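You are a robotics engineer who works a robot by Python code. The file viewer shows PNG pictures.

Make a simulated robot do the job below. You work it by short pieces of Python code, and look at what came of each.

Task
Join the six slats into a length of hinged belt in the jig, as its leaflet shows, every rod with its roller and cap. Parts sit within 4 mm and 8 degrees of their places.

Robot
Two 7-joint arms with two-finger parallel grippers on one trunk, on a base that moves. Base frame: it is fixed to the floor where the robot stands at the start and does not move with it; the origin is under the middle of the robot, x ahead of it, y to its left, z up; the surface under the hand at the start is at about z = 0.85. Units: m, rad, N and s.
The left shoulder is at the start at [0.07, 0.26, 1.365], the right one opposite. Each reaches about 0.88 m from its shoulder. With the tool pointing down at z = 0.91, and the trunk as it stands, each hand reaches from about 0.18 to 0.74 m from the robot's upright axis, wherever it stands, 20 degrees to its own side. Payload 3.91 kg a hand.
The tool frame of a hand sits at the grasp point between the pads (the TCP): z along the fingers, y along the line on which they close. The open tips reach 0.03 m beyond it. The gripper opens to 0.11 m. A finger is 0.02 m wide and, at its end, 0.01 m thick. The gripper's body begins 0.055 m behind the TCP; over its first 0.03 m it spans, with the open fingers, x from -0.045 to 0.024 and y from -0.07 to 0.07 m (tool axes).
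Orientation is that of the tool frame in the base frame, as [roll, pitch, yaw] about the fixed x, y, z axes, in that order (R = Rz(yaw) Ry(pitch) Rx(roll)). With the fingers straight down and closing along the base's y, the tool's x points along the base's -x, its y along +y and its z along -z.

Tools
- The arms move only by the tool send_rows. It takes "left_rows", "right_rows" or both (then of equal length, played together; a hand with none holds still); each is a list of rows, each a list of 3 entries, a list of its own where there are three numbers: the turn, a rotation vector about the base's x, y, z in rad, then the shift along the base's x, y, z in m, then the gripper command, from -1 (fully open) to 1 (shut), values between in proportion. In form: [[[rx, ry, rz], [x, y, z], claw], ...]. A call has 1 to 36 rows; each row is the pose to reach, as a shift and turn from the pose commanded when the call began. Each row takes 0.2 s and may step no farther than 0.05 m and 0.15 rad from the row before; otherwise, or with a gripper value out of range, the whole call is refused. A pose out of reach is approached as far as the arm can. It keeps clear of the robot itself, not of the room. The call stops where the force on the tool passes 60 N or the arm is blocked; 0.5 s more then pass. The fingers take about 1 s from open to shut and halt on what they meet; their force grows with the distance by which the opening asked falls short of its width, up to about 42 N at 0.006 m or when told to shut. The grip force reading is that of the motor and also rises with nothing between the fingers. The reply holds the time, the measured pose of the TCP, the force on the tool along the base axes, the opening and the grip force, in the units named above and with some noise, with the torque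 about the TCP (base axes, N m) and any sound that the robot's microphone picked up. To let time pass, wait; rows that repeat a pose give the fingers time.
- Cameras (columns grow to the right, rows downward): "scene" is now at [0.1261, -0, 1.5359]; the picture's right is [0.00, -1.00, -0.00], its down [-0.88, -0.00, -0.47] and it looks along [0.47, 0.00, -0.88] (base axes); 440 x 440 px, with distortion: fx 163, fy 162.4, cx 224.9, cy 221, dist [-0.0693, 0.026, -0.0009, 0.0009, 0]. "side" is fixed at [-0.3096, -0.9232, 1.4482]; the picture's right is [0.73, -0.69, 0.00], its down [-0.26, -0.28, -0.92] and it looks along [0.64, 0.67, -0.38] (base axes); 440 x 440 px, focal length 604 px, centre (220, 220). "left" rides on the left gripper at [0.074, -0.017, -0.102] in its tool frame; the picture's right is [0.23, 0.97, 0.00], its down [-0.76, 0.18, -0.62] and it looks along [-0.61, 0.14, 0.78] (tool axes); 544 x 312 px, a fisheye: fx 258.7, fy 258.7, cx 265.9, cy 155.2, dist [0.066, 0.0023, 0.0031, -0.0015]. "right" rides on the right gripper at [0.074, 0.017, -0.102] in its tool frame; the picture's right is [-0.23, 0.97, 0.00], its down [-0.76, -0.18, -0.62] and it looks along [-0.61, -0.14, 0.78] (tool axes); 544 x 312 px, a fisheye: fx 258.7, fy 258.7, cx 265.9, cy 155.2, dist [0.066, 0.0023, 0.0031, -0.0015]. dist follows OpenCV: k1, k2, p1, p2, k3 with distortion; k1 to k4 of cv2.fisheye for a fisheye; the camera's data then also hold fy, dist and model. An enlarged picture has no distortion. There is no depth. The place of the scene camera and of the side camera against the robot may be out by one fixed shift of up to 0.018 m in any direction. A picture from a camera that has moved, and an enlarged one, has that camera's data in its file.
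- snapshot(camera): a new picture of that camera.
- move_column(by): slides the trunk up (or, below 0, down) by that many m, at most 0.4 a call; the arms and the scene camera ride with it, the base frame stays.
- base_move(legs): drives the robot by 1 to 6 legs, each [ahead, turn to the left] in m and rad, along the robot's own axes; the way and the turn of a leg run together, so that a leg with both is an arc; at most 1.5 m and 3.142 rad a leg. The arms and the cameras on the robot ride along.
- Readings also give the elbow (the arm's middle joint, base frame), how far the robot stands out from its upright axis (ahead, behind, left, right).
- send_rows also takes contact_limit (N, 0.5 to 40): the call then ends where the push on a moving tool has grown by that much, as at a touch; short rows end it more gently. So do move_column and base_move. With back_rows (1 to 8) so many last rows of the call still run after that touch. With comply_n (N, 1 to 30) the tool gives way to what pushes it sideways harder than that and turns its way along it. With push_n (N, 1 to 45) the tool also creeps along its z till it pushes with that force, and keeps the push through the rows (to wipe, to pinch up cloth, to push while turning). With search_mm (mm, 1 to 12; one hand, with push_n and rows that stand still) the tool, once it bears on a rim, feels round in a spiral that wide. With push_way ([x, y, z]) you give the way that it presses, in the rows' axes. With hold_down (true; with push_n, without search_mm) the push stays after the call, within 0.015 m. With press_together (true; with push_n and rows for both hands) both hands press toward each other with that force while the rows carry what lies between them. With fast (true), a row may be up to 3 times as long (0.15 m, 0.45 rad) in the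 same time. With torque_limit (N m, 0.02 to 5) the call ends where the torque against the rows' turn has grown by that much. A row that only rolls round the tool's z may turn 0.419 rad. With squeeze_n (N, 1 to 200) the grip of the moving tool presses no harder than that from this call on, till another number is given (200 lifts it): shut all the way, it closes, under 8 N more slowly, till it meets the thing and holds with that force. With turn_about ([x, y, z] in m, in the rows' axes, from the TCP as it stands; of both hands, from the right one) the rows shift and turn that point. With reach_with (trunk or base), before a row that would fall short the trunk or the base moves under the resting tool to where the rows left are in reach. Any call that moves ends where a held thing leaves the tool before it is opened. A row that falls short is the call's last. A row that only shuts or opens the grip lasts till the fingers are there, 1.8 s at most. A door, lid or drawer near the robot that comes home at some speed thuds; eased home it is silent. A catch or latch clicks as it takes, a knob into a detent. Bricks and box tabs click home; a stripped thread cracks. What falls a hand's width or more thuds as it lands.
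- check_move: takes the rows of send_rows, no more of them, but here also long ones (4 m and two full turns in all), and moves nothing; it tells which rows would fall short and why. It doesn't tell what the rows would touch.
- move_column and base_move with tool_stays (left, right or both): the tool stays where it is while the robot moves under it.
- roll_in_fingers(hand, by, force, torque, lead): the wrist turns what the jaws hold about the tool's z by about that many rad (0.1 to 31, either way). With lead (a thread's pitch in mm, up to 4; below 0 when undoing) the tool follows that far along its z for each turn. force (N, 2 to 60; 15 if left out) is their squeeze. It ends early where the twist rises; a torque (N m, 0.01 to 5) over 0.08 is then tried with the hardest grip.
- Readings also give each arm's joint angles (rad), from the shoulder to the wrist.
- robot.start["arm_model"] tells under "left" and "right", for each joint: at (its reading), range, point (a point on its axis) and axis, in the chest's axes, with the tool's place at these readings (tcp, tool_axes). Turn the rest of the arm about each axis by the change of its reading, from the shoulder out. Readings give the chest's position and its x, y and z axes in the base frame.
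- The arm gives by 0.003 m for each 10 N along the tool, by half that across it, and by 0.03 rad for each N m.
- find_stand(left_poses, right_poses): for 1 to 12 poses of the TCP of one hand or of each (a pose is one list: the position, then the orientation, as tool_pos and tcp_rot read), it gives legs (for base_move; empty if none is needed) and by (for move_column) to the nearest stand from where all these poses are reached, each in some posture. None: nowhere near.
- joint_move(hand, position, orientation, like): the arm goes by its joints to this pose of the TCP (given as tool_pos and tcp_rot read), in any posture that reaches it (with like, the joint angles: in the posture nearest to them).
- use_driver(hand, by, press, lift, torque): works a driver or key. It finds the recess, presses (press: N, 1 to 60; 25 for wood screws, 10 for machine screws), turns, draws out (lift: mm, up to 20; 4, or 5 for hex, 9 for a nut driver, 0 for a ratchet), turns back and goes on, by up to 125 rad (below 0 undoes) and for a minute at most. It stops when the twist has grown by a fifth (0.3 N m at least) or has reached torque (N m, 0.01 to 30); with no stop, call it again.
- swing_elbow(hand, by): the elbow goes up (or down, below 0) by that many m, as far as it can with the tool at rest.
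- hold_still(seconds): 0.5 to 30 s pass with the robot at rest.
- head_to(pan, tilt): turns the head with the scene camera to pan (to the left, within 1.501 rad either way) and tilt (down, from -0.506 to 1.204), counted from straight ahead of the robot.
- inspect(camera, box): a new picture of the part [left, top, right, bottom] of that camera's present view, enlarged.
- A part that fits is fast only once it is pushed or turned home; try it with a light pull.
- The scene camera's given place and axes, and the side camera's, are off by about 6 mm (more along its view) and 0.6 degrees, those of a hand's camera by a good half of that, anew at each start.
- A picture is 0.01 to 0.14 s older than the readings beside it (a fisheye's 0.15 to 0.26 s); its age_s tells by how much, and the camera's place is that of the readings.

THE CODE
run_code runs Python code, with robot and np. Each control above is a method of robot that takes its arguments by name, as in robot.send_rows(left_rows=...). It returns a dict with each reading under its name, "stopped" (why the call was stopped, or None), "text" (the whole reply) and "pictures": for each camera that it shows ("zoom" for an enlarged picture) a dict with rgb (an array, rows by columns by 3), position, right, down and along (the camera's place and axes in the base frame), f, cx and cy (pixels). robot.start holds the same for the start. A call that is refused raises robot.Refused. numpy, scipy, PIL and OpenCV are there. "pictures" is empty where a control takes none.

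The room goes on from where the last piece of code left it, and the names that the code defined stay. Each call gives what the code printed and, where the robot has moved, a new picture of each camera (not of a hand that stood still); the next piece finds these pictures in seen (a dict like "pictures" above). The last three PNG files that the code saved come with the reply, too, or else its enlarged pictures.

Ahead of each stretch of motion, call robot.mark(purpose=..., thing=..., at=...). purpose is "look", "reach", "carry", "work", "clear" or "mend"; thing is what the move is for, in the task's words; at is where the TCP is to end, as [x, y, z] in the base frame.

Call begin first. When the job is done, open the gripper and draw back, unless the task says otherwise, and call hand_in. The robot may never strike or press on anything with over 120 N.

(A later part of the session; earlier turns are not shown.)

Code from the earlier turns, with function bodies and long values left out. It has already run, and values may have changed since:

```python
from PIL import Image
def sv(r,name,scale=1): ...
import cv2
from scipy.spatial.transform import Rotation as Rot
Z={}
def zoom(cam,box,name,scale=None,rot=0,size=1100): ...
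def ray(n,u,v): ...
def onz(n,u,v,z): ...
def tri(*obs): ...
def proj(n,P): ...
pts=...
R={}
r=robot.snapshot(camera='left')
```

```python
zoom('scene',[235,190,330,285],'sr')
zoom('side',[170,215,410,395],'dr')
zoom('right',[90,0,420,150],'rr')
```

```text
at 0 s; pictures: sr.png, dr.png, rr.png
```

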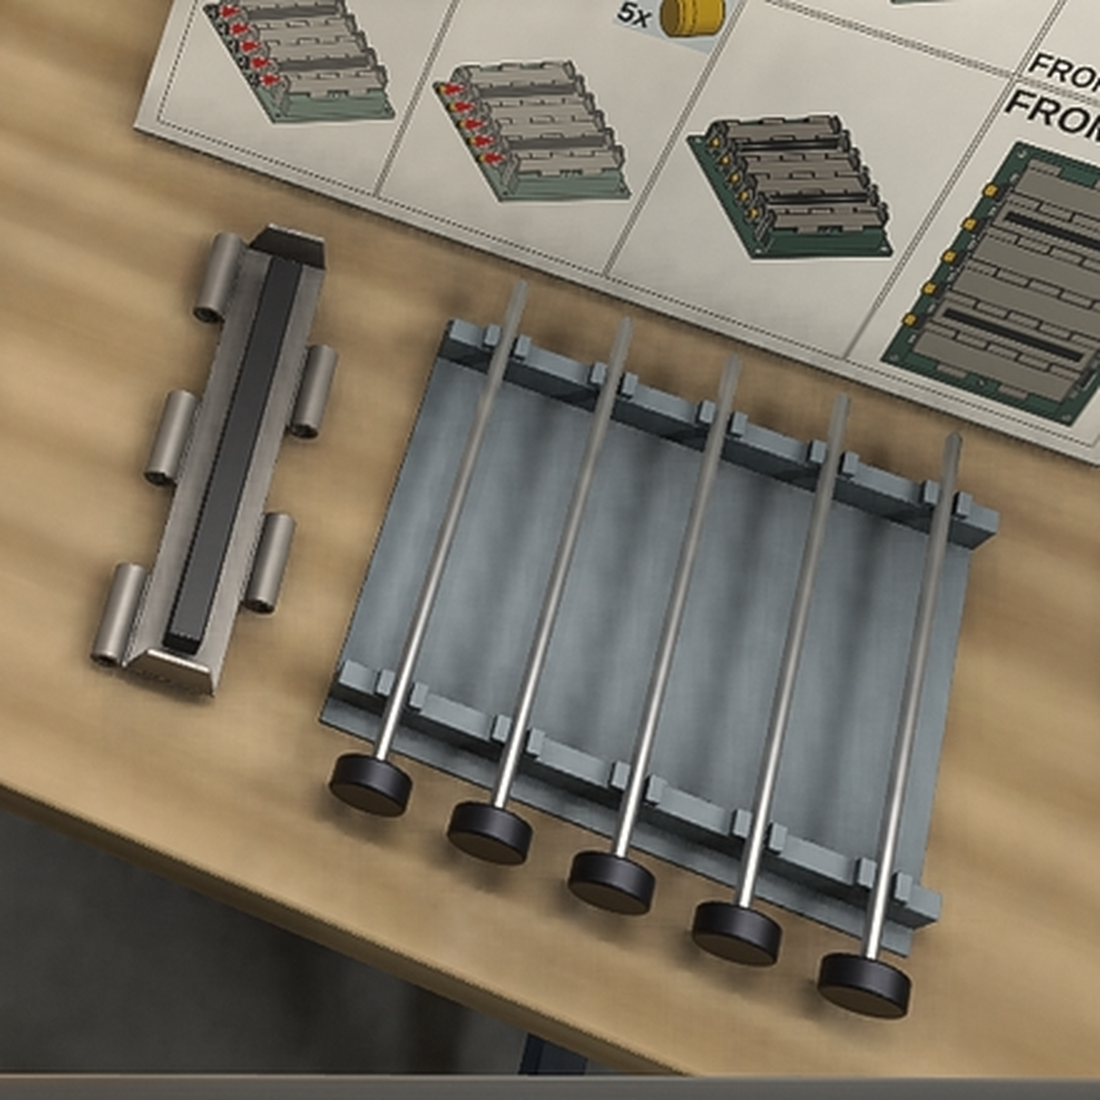

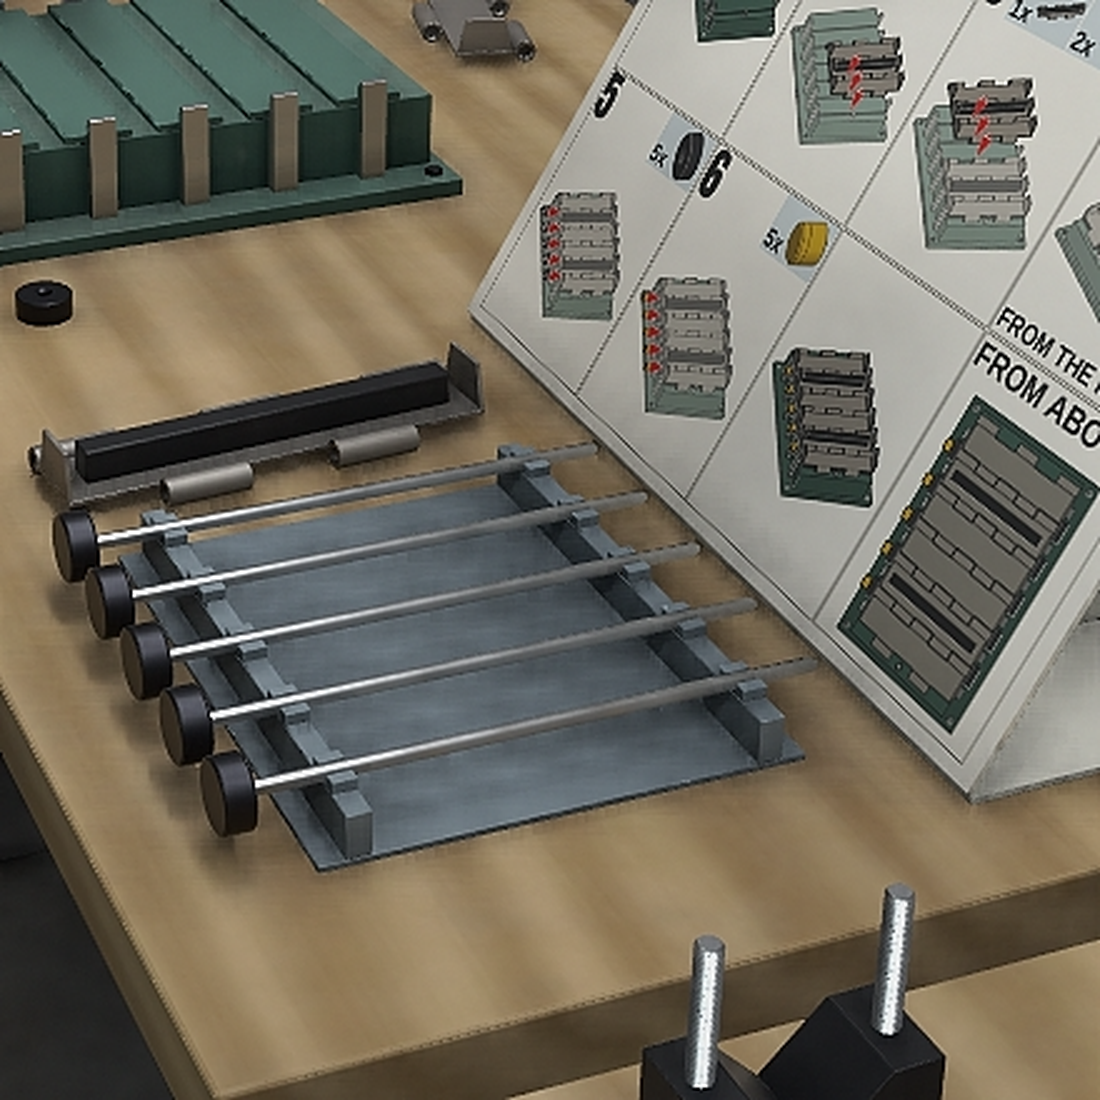

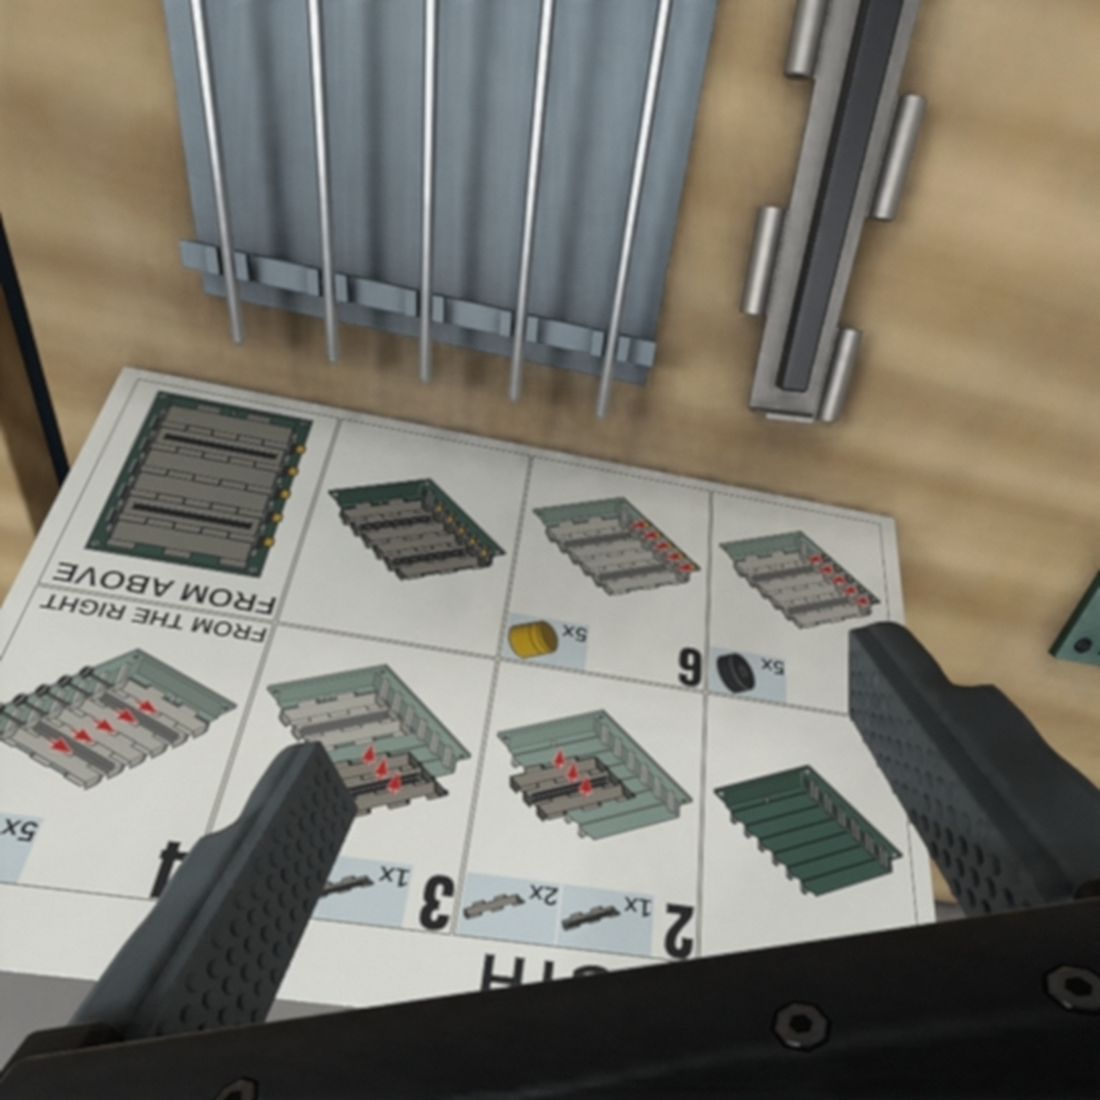

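```python
from scipy.optimize import least_squares
def camR(p):
    M=np.stack([p['right'],p['down'],p['along']],1); U,_,Vt=np.linalg.svd(M); return U@Vt
def rpyR(r): return Rot.from_euler('xyz',r).as_matrix()
S=robot.start
for h in ('left','right'):
    Rt=rpyR(S[h+'_tcp_rot']); p=S['pictures'][h]
    print(h,Rt.T@(p['position']-S[h+'_tool_pos']),'\n',(Rt.T@camR(p)).T)
    Rt=np.array(S['chest axes']).T@np.array(S['arm_model'][h]['tool_axes']).T
    print((Rt.T@camR(p)).T)
def mk_mount(sg):
    r=np.array([0.2278*sg,0.9737,0]); a=np.array([-0.6061,0.1418*sg,0.7826]); r/=np.linalg.norm(r); a-=r*(r@a); a/=np.linalg.norm(a)
    return np.stack([r,np.cross(a,r),a],1),np.array([0.074,-0.0173*sg,-0.1022])
MOUNT={'left':mk_mount(1),'right':mk_mount(-1)}
def tool_from_cam(p,h):
    Rm,tm=MOUNT[h]; Rt=camR(p)@Rm.T; return np.array(p['position'])-Rt@tm,Rt
T0={h:tool_from_cam(S['pictures'][h],h) for h in MOUNT}
print(T0)
CAL={c:np.zeros(6) for c in ('scene','side','left','right')}
def cpose(p,cal=None):
    c=(cal or CAL)[p.get('key',p['cam'])]; R0=camR(p)
    return np.array(p['position'])+R0@c[:3], R0@Rot.from_rotvec(c[3:]).as_matrix()
def ray(n,u,v):
    p=Z[n] if isinstance(n,str) else n; s=p.get('s',1); o,Rc=cpose(p)
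    d=Rc@np.array([(u/s-p['cx'])/p['f'],(v/s-p['cy'])/p['f'],1]); return o,d/np.linalg.norm(d)
def proj(n,P,cal=None):
    p=Z[n] if isinstance(n,str) else n; s=p.get('s',1); o,Rc=cpose(p,cal)
    q=(np.asarray(P,float)-o)@Rc
    return np.stack([(q[...,0]/q[...,2]*p['f']+p['cx'])*s,(q[...,1]/q[...,2]*p['f']+p['cy'])*s],-1)
pts.update({'lBL':[('sr',134,127),('dr',470,313),('rr',893,519)],'lBR':[('dr',971,799),('rr',125,367)],
 'g34':[('sr',1015,76),('dr',987,329),('rr',276,623)],'g23':[('dr',843,229),('rr',497,659)],
 't1':[('sr',522,282),('dr',598,447),('rr',601,418)],'t5':[('sr',955,434),('dr',819,662),('rr',238,345)],
 'scr':[('sj',989,305),('dj',1031,613),('rr',1083,646)],
 'rolA':[('sfl',328,620),('dj',824,247),('lj',719,1042)],'rolB':[('sfl',49,594),('dj',678,191),('lj',870,1079)],
 'rk':[('sr',319,719),('dr',118,557)],'rk2':[('sr',909,957),('dr',317,868)]})
tobs=[('dfl','left','c++',131,624),('dfl','left','c-+',229,605),('dfl','left','c+-',606,742),
('dfl','left','s2+',79,22),('dfl','left','s1+',166,39),('dfl','left','s1-',385,78),('dfl','left','s2-',478,94),
('dfr','right','c++',133,722),('dfr','right','c-+',221,695),('dfr','right','c+-',781,881),
('dfr','right','s2+',150,72),('dfr','right','s1+',269,92),('dfr','right','s1-',573,145),('dfr','right','s2-',704,168),
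('sfl','left','c++',279,722),('sfl','left','c-+',294,662),('sfl','left','c+-',748,728),
('sfl','left','s2+',153,386),('sfl','left','s1+',257,388),('sfl','left','s1-',506,392),('sfl','left','s2-',608,393),
('sfr','right','c++',237,820),('sfr','right','c+-',746,828),('sfr','right','c--',720,768),('sfr','right','s2+',509,488),('sfr','right','s1+',624,489),
('lf','left','c+-',270,366),('lf','left','c--',271,464),('lf','left','c++',878,500),('lf','left','c-+',833,575),('lf','left','s1-',289,837),('lf','left','s1+',975,930),
('rf','right','c+-',224,500),('rf','right','c--',267,574),('rf','right','c++',813,376),('rf','right','c-+',814,470),('rf','right','s1-',128,899),('rf','right','s1+',759,815),('rf','right','s2+',1068,774)]
def toolpt(k,g):
    sg={'+':1,'-':-1}
    if k[0]=='c': return np.array([sg[k[1]]*g[0],sg[k[2]]*g[1],g[2]])
    return np.array([g[3],sg[k[2]]*g[4 if k[1]=='1' else 5],g[6]])
g0=np.array([0.01,0.055,0.03,0.024,0.028,0.05,-0.065]); gs=np.array([.001,.0005,.0007,.003,.02,.02,.02])
keys=list(pts); cams=list(CAL)
def res(x):
    cal={c:x[6*i:6*i+6] for i,c in enumerate(cams)}; g=x[24:31]; P=x[31:].reshape(-1,3); r=[]
    for i,k in enumerate(keys):
        for n,u,v in pts[k]: r+=list((proj(n,P[i],cal)-[u,v])/1.5)
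    for n,h,k,u,v in tobs: r+=list((proj(n,T0[h][0]+T0[h][1]@toolpt(k,g),cal)-[u,v])/2.5)
    for c in cams:
        sp,sr=(0.012,0.01) if c in('scene','side') else (0.003,0.005)
        r+=list(cal[c][:3]/sp)+list(cal[c][3:]/sr)
    r+=list((g-g0)/gs); return np.array(r)
x0=np.concatenate([np.zeros(24),g0]+[tri(*pts[k])[0] for k in keys])
sol=least_squares(res,x0,x_scale=0.001,loss='soft_l1'); x=sol.x
for i,c in enumerate(cams): CAL[c]=x[6*i:6*i+6].copy(); print(c,CAL[c])
G=x[24:31]; print(G, np.sqrt(np.mean(sol.fun**2)))
for k in keys: R[k]=tri(*pts[k])[0]; print(k,*tri(*pts[k]))
for n,h,k,u,v in tobs: print(n,k,np.round(proj(n,T0[h][0]+T0[h][1]@toolpt(k,G))-[u,v],1),end='; ')
for a,b in [('NL','NR'),('FL','FR'),('NR','FR'),('NL','FL')]:
    d=R[b]-R[a]; print(a,b,np.linalg.norm(d),np.degrees(np.arctan2(d[1],d[0])))
```

```text
left [ 0.0758 -0.0173 -0.1028] 
 [[ 0.2267  0.974   0.001 ]
 [-0.7612  0.1778 -0.6237]
 [-0.6077  0.1407  0.7816]]
[[ 0.2272  0.9739  0.0002]
 [-0.7622  0.1779 -0.6224]
 [-0.6061  0.1413  0.7827]]
right [ 0.0738  0.0157 -0.1028] 
 [[-0.2269  0.9739 -0.0001]
 [-0.7614 -0.1775 -0.6235]
 [-0.6073 -0.1414  0.7818]]
[[-0.2276  0.9738 -0.0007]
 [-0.7609 -0.1783 -0.6238]
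 [-0.6076 -0.1414  0.7816]]
{'left': (array([0.6072, 0.1727, 1.1493]), array([[-1.    ,  0.0006, -0.0012],
       [ 0.0006,  1.    ,  0.    ],
       [ 0.0012,  0.    , -1.    ]])), 'right': (array([ 0.5264, -0.2878,  1.1761]), array([[-1.    ,  0.0007,  0.0013],
       [ 0.0007,  1.    ,  0.0004],
       [-0.0013,  0.0004, -1.    ]]))}
scene [ 0.0044  0.0059  0.0064 -0.0052  0.0124 -0.0091]
side [ 0.0067  0.0114 -0.0023 -0.0036 -0.009   0.0025]
left [-0.0006 -0.0024  0.0087  0.0029 -0.0004 -0.0073]
right [ 0.0026 -0.0021  0.0042  0.0035  0.005  -0.0055]
[ 0.0096  0.0561  0.0295  0.0231  0.0253  0.0461 -0.0648] 0.5138179686990616
NL [0.4883 0.3153 0.9001] [0.3, 0.3]
NR [0.4128 0.1332 0.899 ] [0.3, 0.3]
FR [0.71   0.0078 0.8997] [0.3, 0.2, 0.2]
FL [0.7873 0.1914 0.8994] [0.6, 0.1, 0.6]
bNR [0.3945 0.1118 0.8595] [0.2, 0.2]
bFR [ 0.707  -0.0184  0.8599] [0.2, 0.2, 0.2]
roller [0.4531 0.0227 0.8617] [0.0, 0.0]
cap [0.4017 0.0349 0.8632] [0.0, 0.0]
cap2 [0.7919 0.3041 0.8608] [0.3, 0.3]
pin [0.4593 0.2207 0.9117] [0.2, 0.2]
lBL [ 0.5987 -0.1237  0.8535] [0.3, 0.3, 0.6]
lBR [ 0.4347 -0.5122  0.8537] [0.3, 0.3]
g34 [ 0.5407 -0.4367  0.9754] [0.2, 0.2, 0.1]
g23 [ 0.5796 -0.3439  0.975 ] [0.5, 0.5]
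t1 [ 0.5085 -0.278   0.8741] [0.5, 0.8, 0.5]
t5 [ 0.4399 -0.4413  0.8744] [0.5, 0.6, 0.2]
scr [ 0.7023 -0.0032  0.8617] [0.4, 0.4, 0.6]
rolA [0.9553 0.3673 0.8625] [0.5, 0.1, 0.4]
rolB [0.9672 0.4819 0.8627] [0.2, 0.4, 0.4]
rk [ 0.3268 -0.1783  0.8523] [0.3, 0.3]
rk2 [ 0.2408 -0.3814  0.8532] [0.2, 0.2]
dfl c++ [ 1.  -0.4]; dfl c-+ [-1.1  0.2]; dfl c+- [-0.4 -1.2]; dfl s2+ [-0.1  1. ]; dfl s1+ [-0.3 -0.4]; dfl s1- [-1.  -0.1]; dfl s2- [-1.   0.7]; dfr c++ [ 0.2 -1.6]; dfr c-+ [0.6 0.6]; dfr c+- [-0.3  1. ]; dfr s2+ [ 0.  -0.9]; dfr s1+ [ 0.3 -0. ]; dfr s1- [0.2 0.2]; dfr s2- [0.4 0.2]; sfl c++ [-0.1 -1.2]; sfl c-+ [0.4 4. ]; sfl c+- [-0.3  0. ]; sfl s2+ [0.5 0. ]; sfl s1+ [-0.3 -0.2]; sfl s1- [1.1 0. ]; sfl s2- [2.1 0.8]; sfr c++ [-2.1  2. ]; sfr c+- [-0.2  1.7]; sfr c-- [ 0.5 -1.9]; sfr s2+ [ 0.6 -1.7]; sfr s1+ [ 0.2 -0.8]; lf c+- [0.  0.2]; lf c-- [ 0.  -0.3]; lf c++ [-0.5  0.1]; lf c-+ [0.2 2.8]; lf s1- [ 0.4 -0.4]; lf s1+ [-0.1 -0.1]; rf c+- [ 1.2 -2.3]; rf c-- [ 0.5 -0.2]; rf c++ [0.6 0.5]; rf c-+ [-0.8  0.3]; rf s1- [-0.3 -1.4]; rf s1+ [0.2 0.4]; rf s2+ [-0.   1.2]; NL NR 0.19706438126871348 -112.51283145070917
FL FR 0.1992252736367816 -112.83076923316074
NR FR 0.32253331951428543 -22.891539925731088
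NL FL 0.32363193468563284 -22.507649547680323
at 0 s; pictures: none, as the robot has not moved
```

```python
JC=(R['NL']+R['NR']+R['FL']+R['FR'])/4; JC[2]=0; JTH=np.radians(-22.68)
def Rz(a): return Rot.from_euler('z',a).as_matrix()
def J2W(P): return np.asarray(P,float)@Rz(JTH).T+JC
def W2J(P): return (np.asarray(P,float)-JC)@Rz(JTH)
print(JC,W2J([0,0,0]))
def ortho(n,z,ur,vr,res=0.0005,name=None,grid=0.05,show=True):
    p=Z[n] if isinstance(n,str) else n
    us=np.arange(ur[1],ur[0],-res); vs=np.arange(vr[1],vr[0],-res)
    U,V=np.meshgrid(us,vs,indexing='ij'); P=J2W(np.stack([U,V,np.full_like(U,z)],-1))
    q=proj(p,P)/p.get('s',1)-0.5
    im=cv2.remap(np.ascontiguousarray(p['rgb']),q[...,0].astype('f4'),q[...,1].astype('f4'),cv2.INTER_CUBIC)
    if name:
        o=im.copy()
        if grid:
            for u in np.arange(np.ceil(ur[0]/grid)*grid,ur[1],grid):
                y=int(round((ur[1]-u)/res)); o[max(y,0):y+1,::4]=(255,0,0); cv2.putText(o,'%.0f'%(u*1000),(2,y-2),0,0.4,(255,255,0),1)
            for v in np.arange(np.ceil(vr[0]/grid)*grid,vr[1],grid):
                x=int(round((vr[1]-v)/res)); o[::4,max(x,0):x+1]=(255,0,0); cv2.putText(o,'%.0f'%(v*1000),(x+2,12),0,0.4,(255,255,0),1)
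        Image.fromarray(o).save(name+'.png')
    return im
zoom('scene',[85,125,265,260],'sall')
zoom('scene',[215,120,400,305],'sall2')
ortho('sall',0.857,(-0.25,0.4),(-0.25,0.5),0.0006,'o1');
ortho('sall2',0.857,(-0.25,0.4),(-0.9,-0.15),0.0006,'o2');
ortho('lj',0.9035,(-0.18,0.18),(-0.13,0.13),0.0003,'o3',grid=0.025);
```

```text
[0.5996 0.1619 0.    ] [-0.4908 -0.3806  0.    ]
at 0 s; pictures: o1.png, o2.png, o3.png
```

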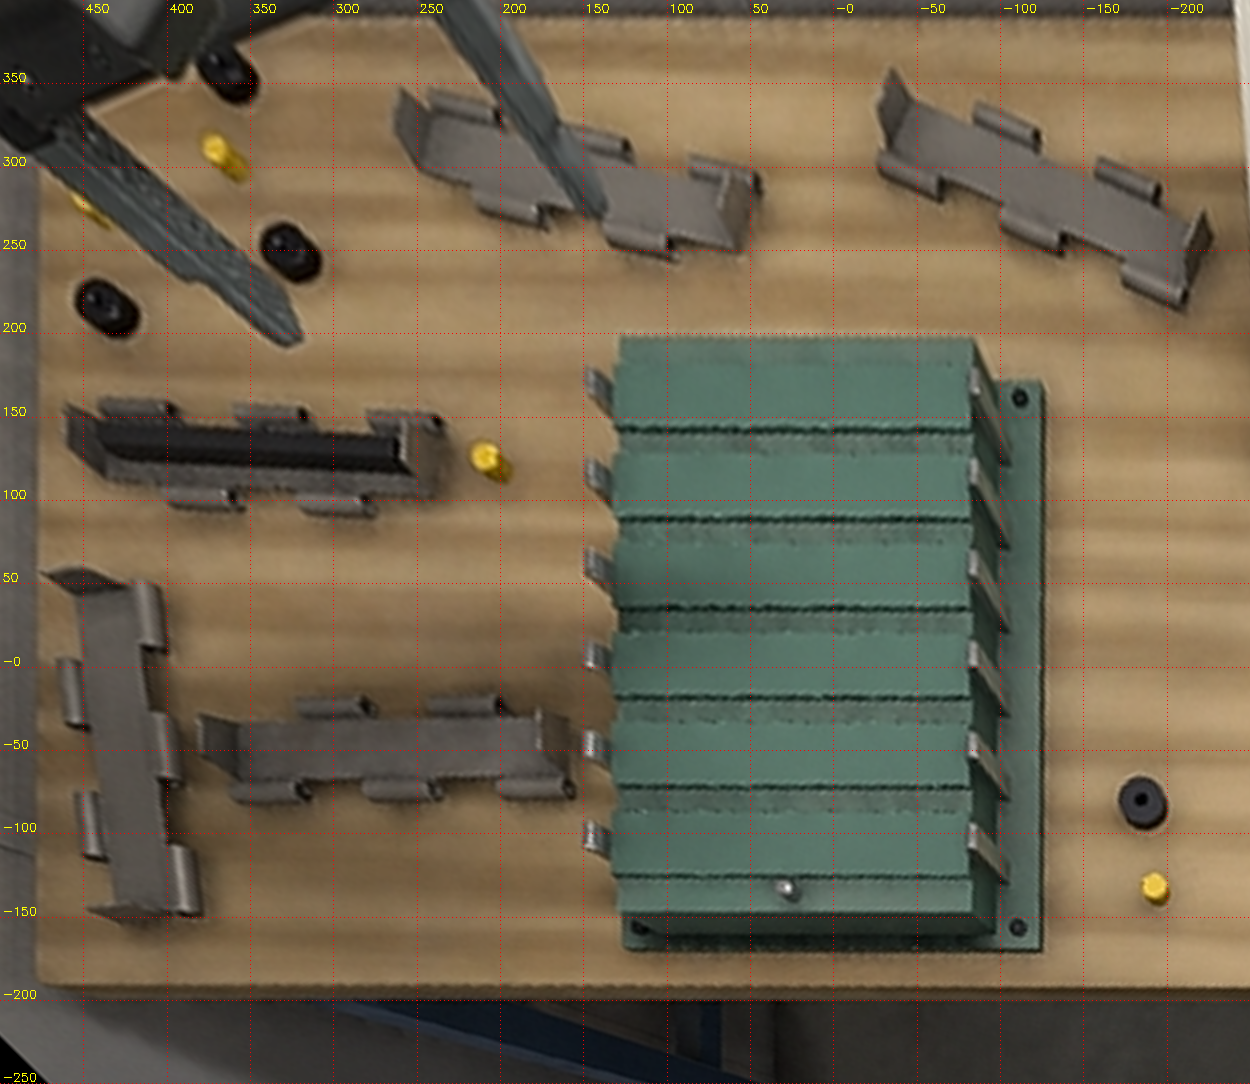

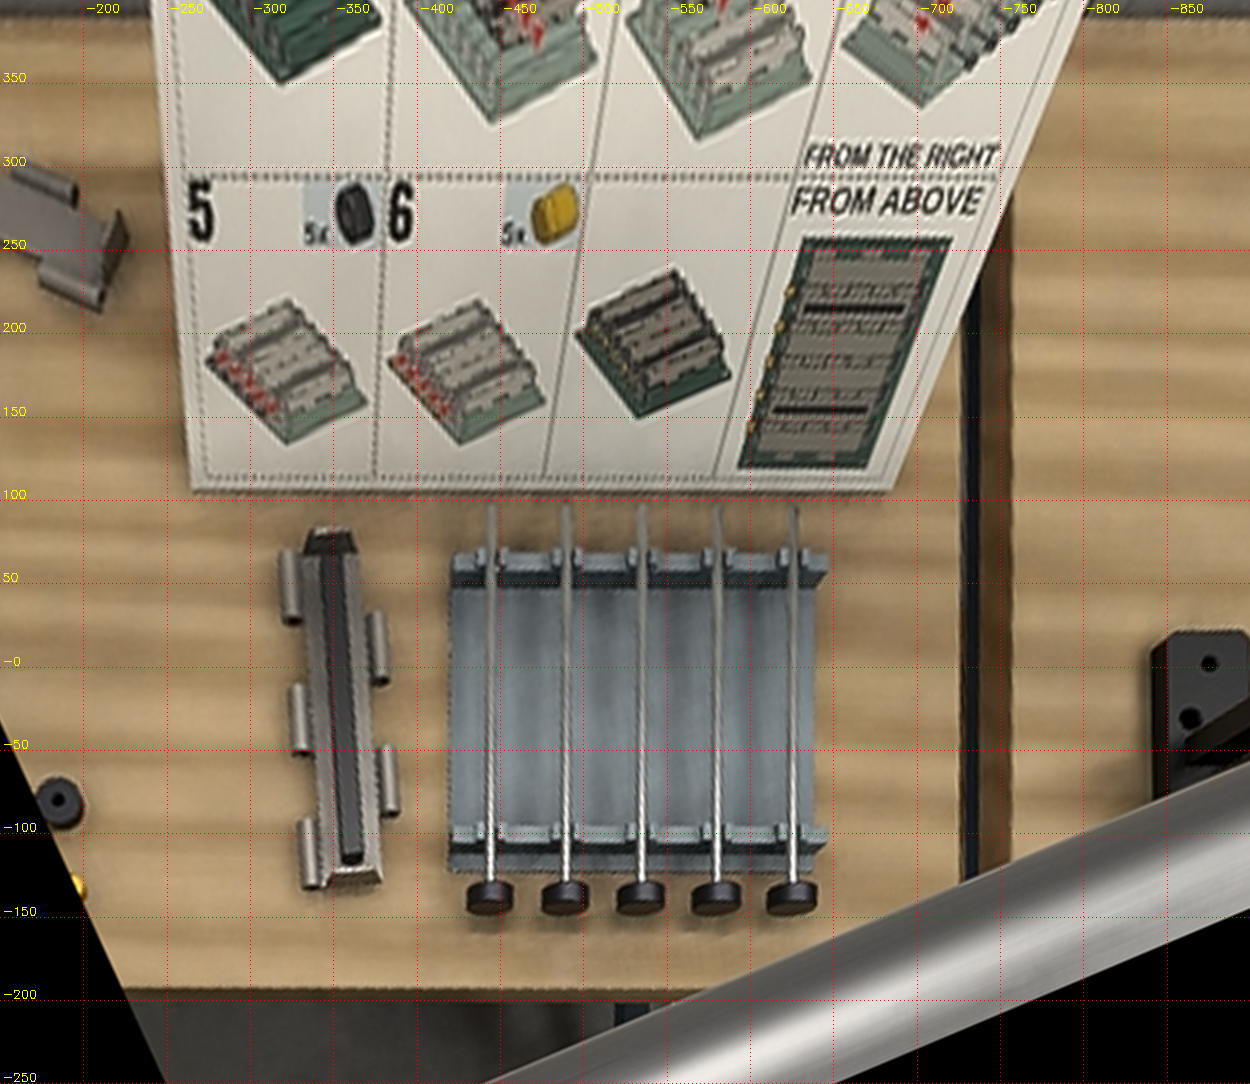

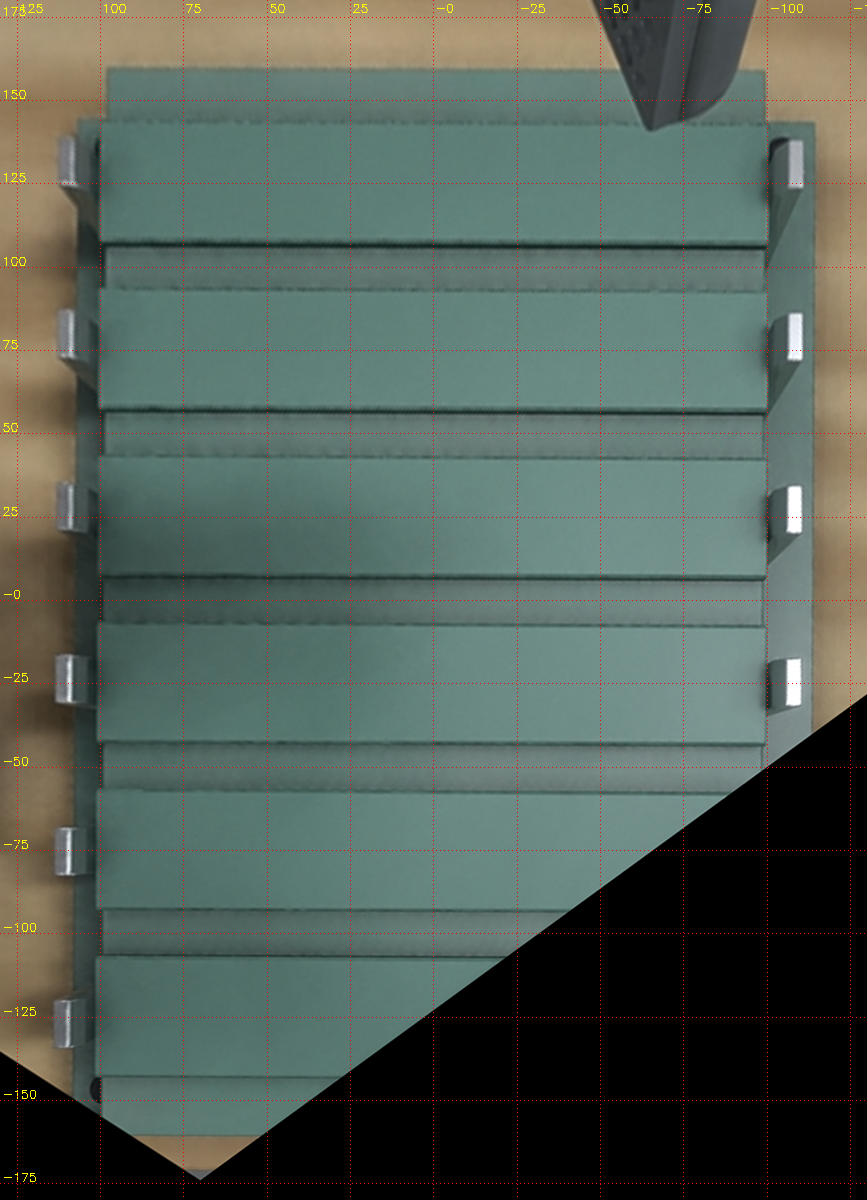

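```python
zoom('left',[0,0,130,130],'a')
zoom('right',[430,80,544,220],'b')
zoom('scene',[300,130,440,300],'c')
```

```text
at 0 s; pictures: a.png, b.png, c.png
```

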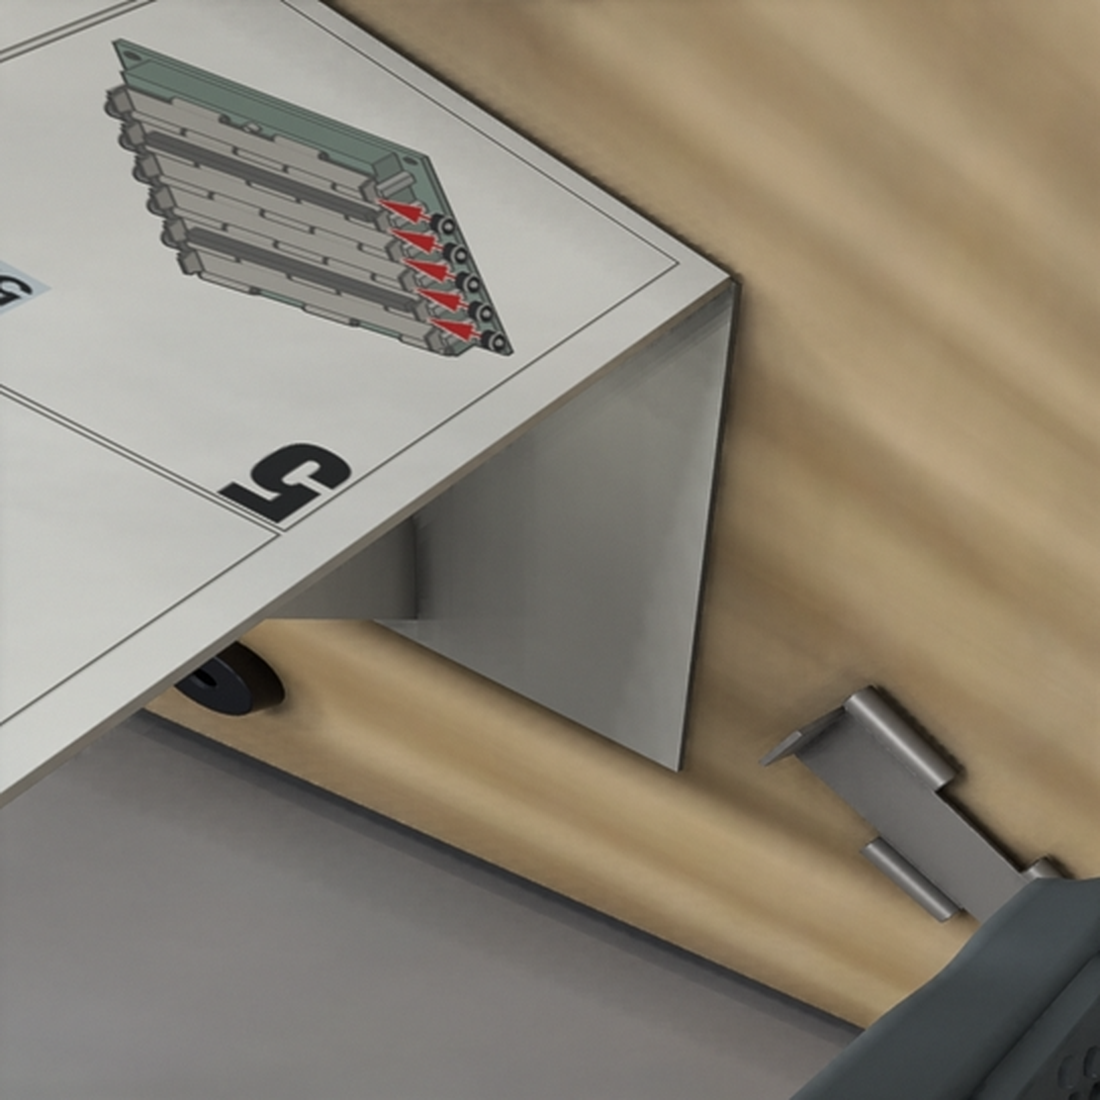

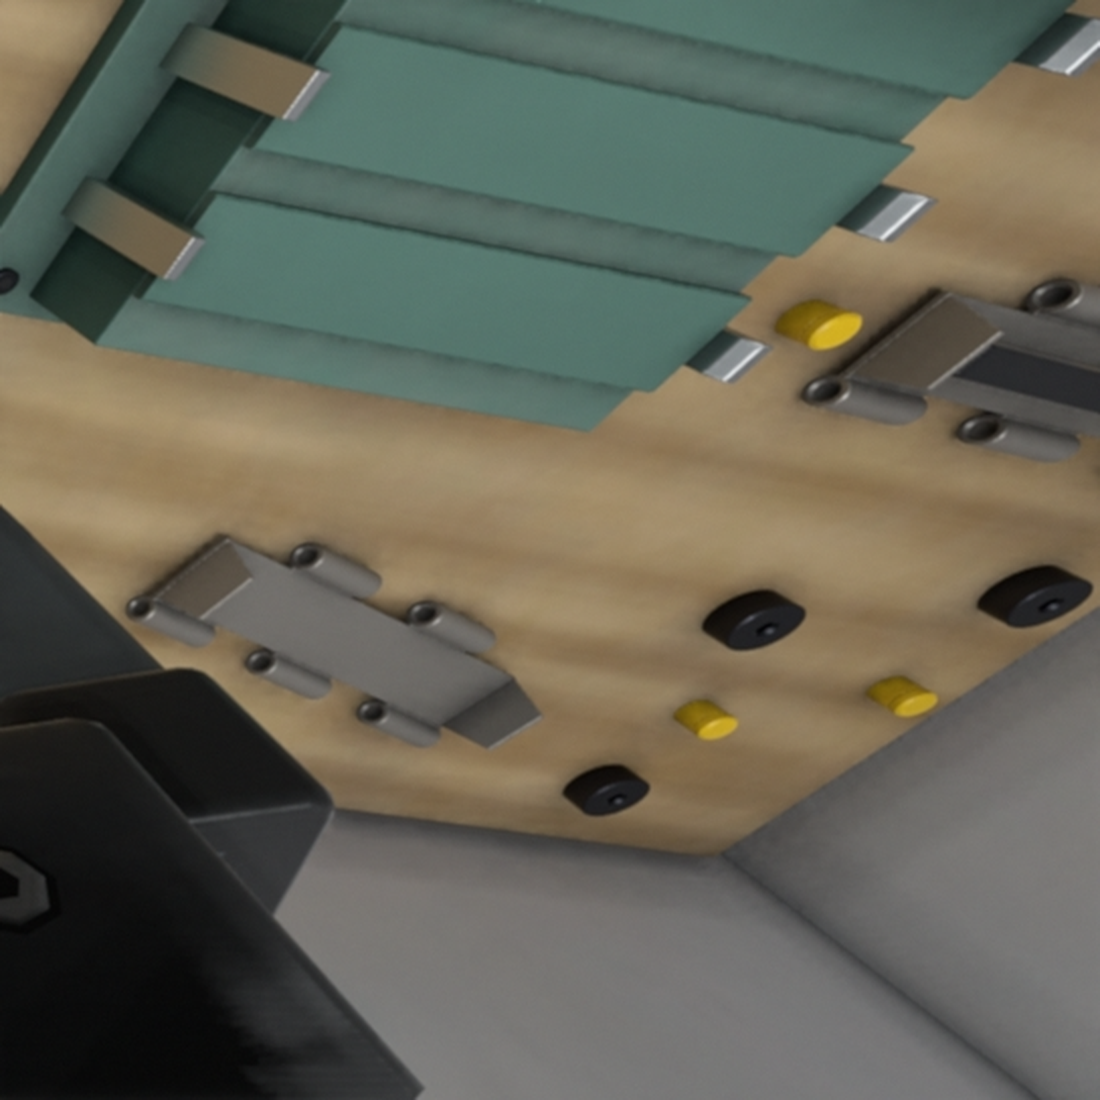

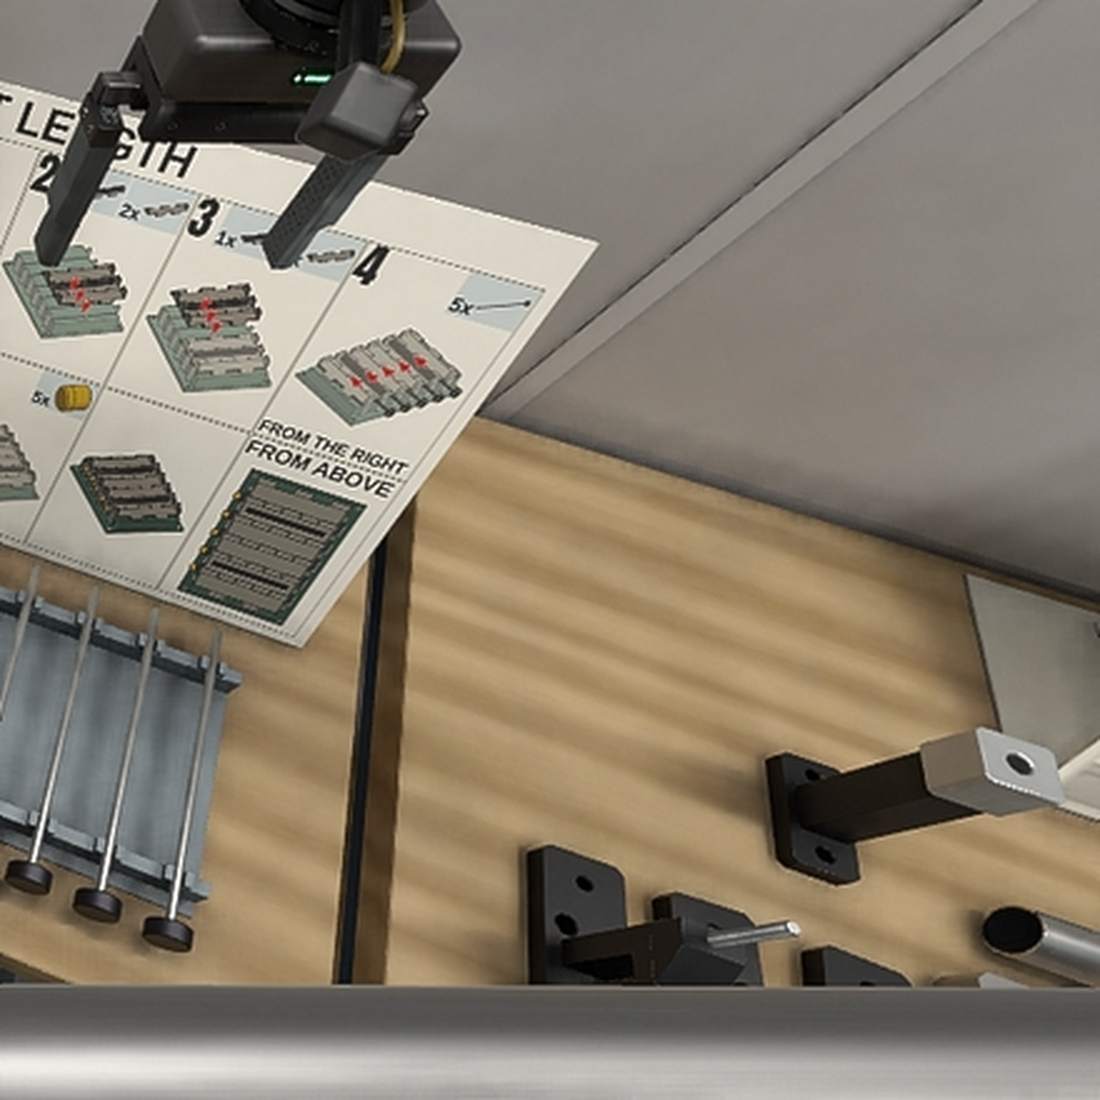

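```python
print('roller5',W2J(onz('a',200,676,0.862)))
print('stand base corner',W2J(onz('a',680,770,0.853)),W2J(onz('a',738,283,0.853)),W2J(onz('a',371,621,0.853)),W2J(onz('a',417,619,0.853)),W2J(onz('a',415,520,0.853)))
print('table back edge',W2J(onz('a',146,708,0.85)),W2J(onz('a',866,1029,0.85)))
for k in ('lBL','lBR','g34','g23','t1','t5','rolA','rolB','roller','cap','cap2','pin'): print(k,W2J(R[k]))
Z['cTR']=Z['c']; Z['rfar']=Z['b']; Z['lleaf']=Z['a']
# leaflet plane
n=np.cross(R['lBR']-R['lBL'],R['g34']-R['lBL']); n/=np.linalg.norm(n)
def onplane(nm,u,v,P0,n):
    o,d=ray(nm,u,v); return o+d*((P0-o)@n)/(d@n)
print('TR',W2J(onplane('c',599,242,R['lBL'],n)),'TL',W2J(onplane('dfr',768,601,R['lBL'],n)))
print('table corner',W2J(onz('b',722,853,0.85)),W2J(onz('dj',985,153,0.85)))
# wall corner line from two views
def planeof(nm,a,b):
    o,d1=ray(nm,*a); _,d2=ray(nm,*b); m=np.cross(d1,d2); return m/np.linalg.norm(m),o
m1,o1=planeof('b',(727,853),(1040,1100)); m2,o2=planeof('dj',(974,0),(973,150))
A=np.array([m1,m2,[0,0,1]]); print('room corner',W2J(np.linalg.solve(A,[m1@o1,m2@o2,0.9])))
print('floor/wall',W2J(onz('sall',272,1100,0)),W2J(onz('sall',490,780,0)))
zoom('side',[360,250,440,380],'a')
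zoom('scene',[60,170,260,300],'b')
zoom('right',[0,60,110,230],'c')
```

```text
roller5 [ 0.354 -0.408  0.862]
stand base corner [ 0.2977 -0.2651  0.853 ] [ 0.1083 -0.2644  0.853 ] [ 0.2998 -0.3626  0.853 ] [ 0.2888 -0.3488  0.853 ] [ 0.2486 -0.3479  0.853 ]
table back edge [ 0.3958 -0.439   0.85  ] [ 0.3972 -0.1817  0.85  ]
lBL [ 0.1093 -0.2638  0.8535]
lBR [ 0.1077 -0.6855  0.8537]
g34 [ 0.1765 -0.575   0.9754]
g23 [ 0.1766 -0.4744  0.975 ]
t1 [ 0.0855 -0.441   0.8741]
t5 [ 0.0852 -0.6181  0.8744]
rolA [0.249  0.3267 0.8625]
rolB [0.2158 0.437  0.8627]
roller [-0.0815 -0.1849  0.8617]
cap [-0.1336 -0.1935  0.8632]
cap2 [0.1226 0.2053 0.8608]
pin [-0.1521  0.0002  0.9117]
TR [ 0.2557 -0.6832  1.1174] TL [ 0.2567 -0.2661  1.1163]
table corner [0.3963 0.4861 0.85  ] [0.3996 0.4821 0.85  ]
room corner [0.4098 0.5222 0.9   ]
floor/wall [-0.5481  0.5127  0.    ] [0.0228 0.5065 0.    ]
at 0 s; pictures: a.png, b.png, c.png
```

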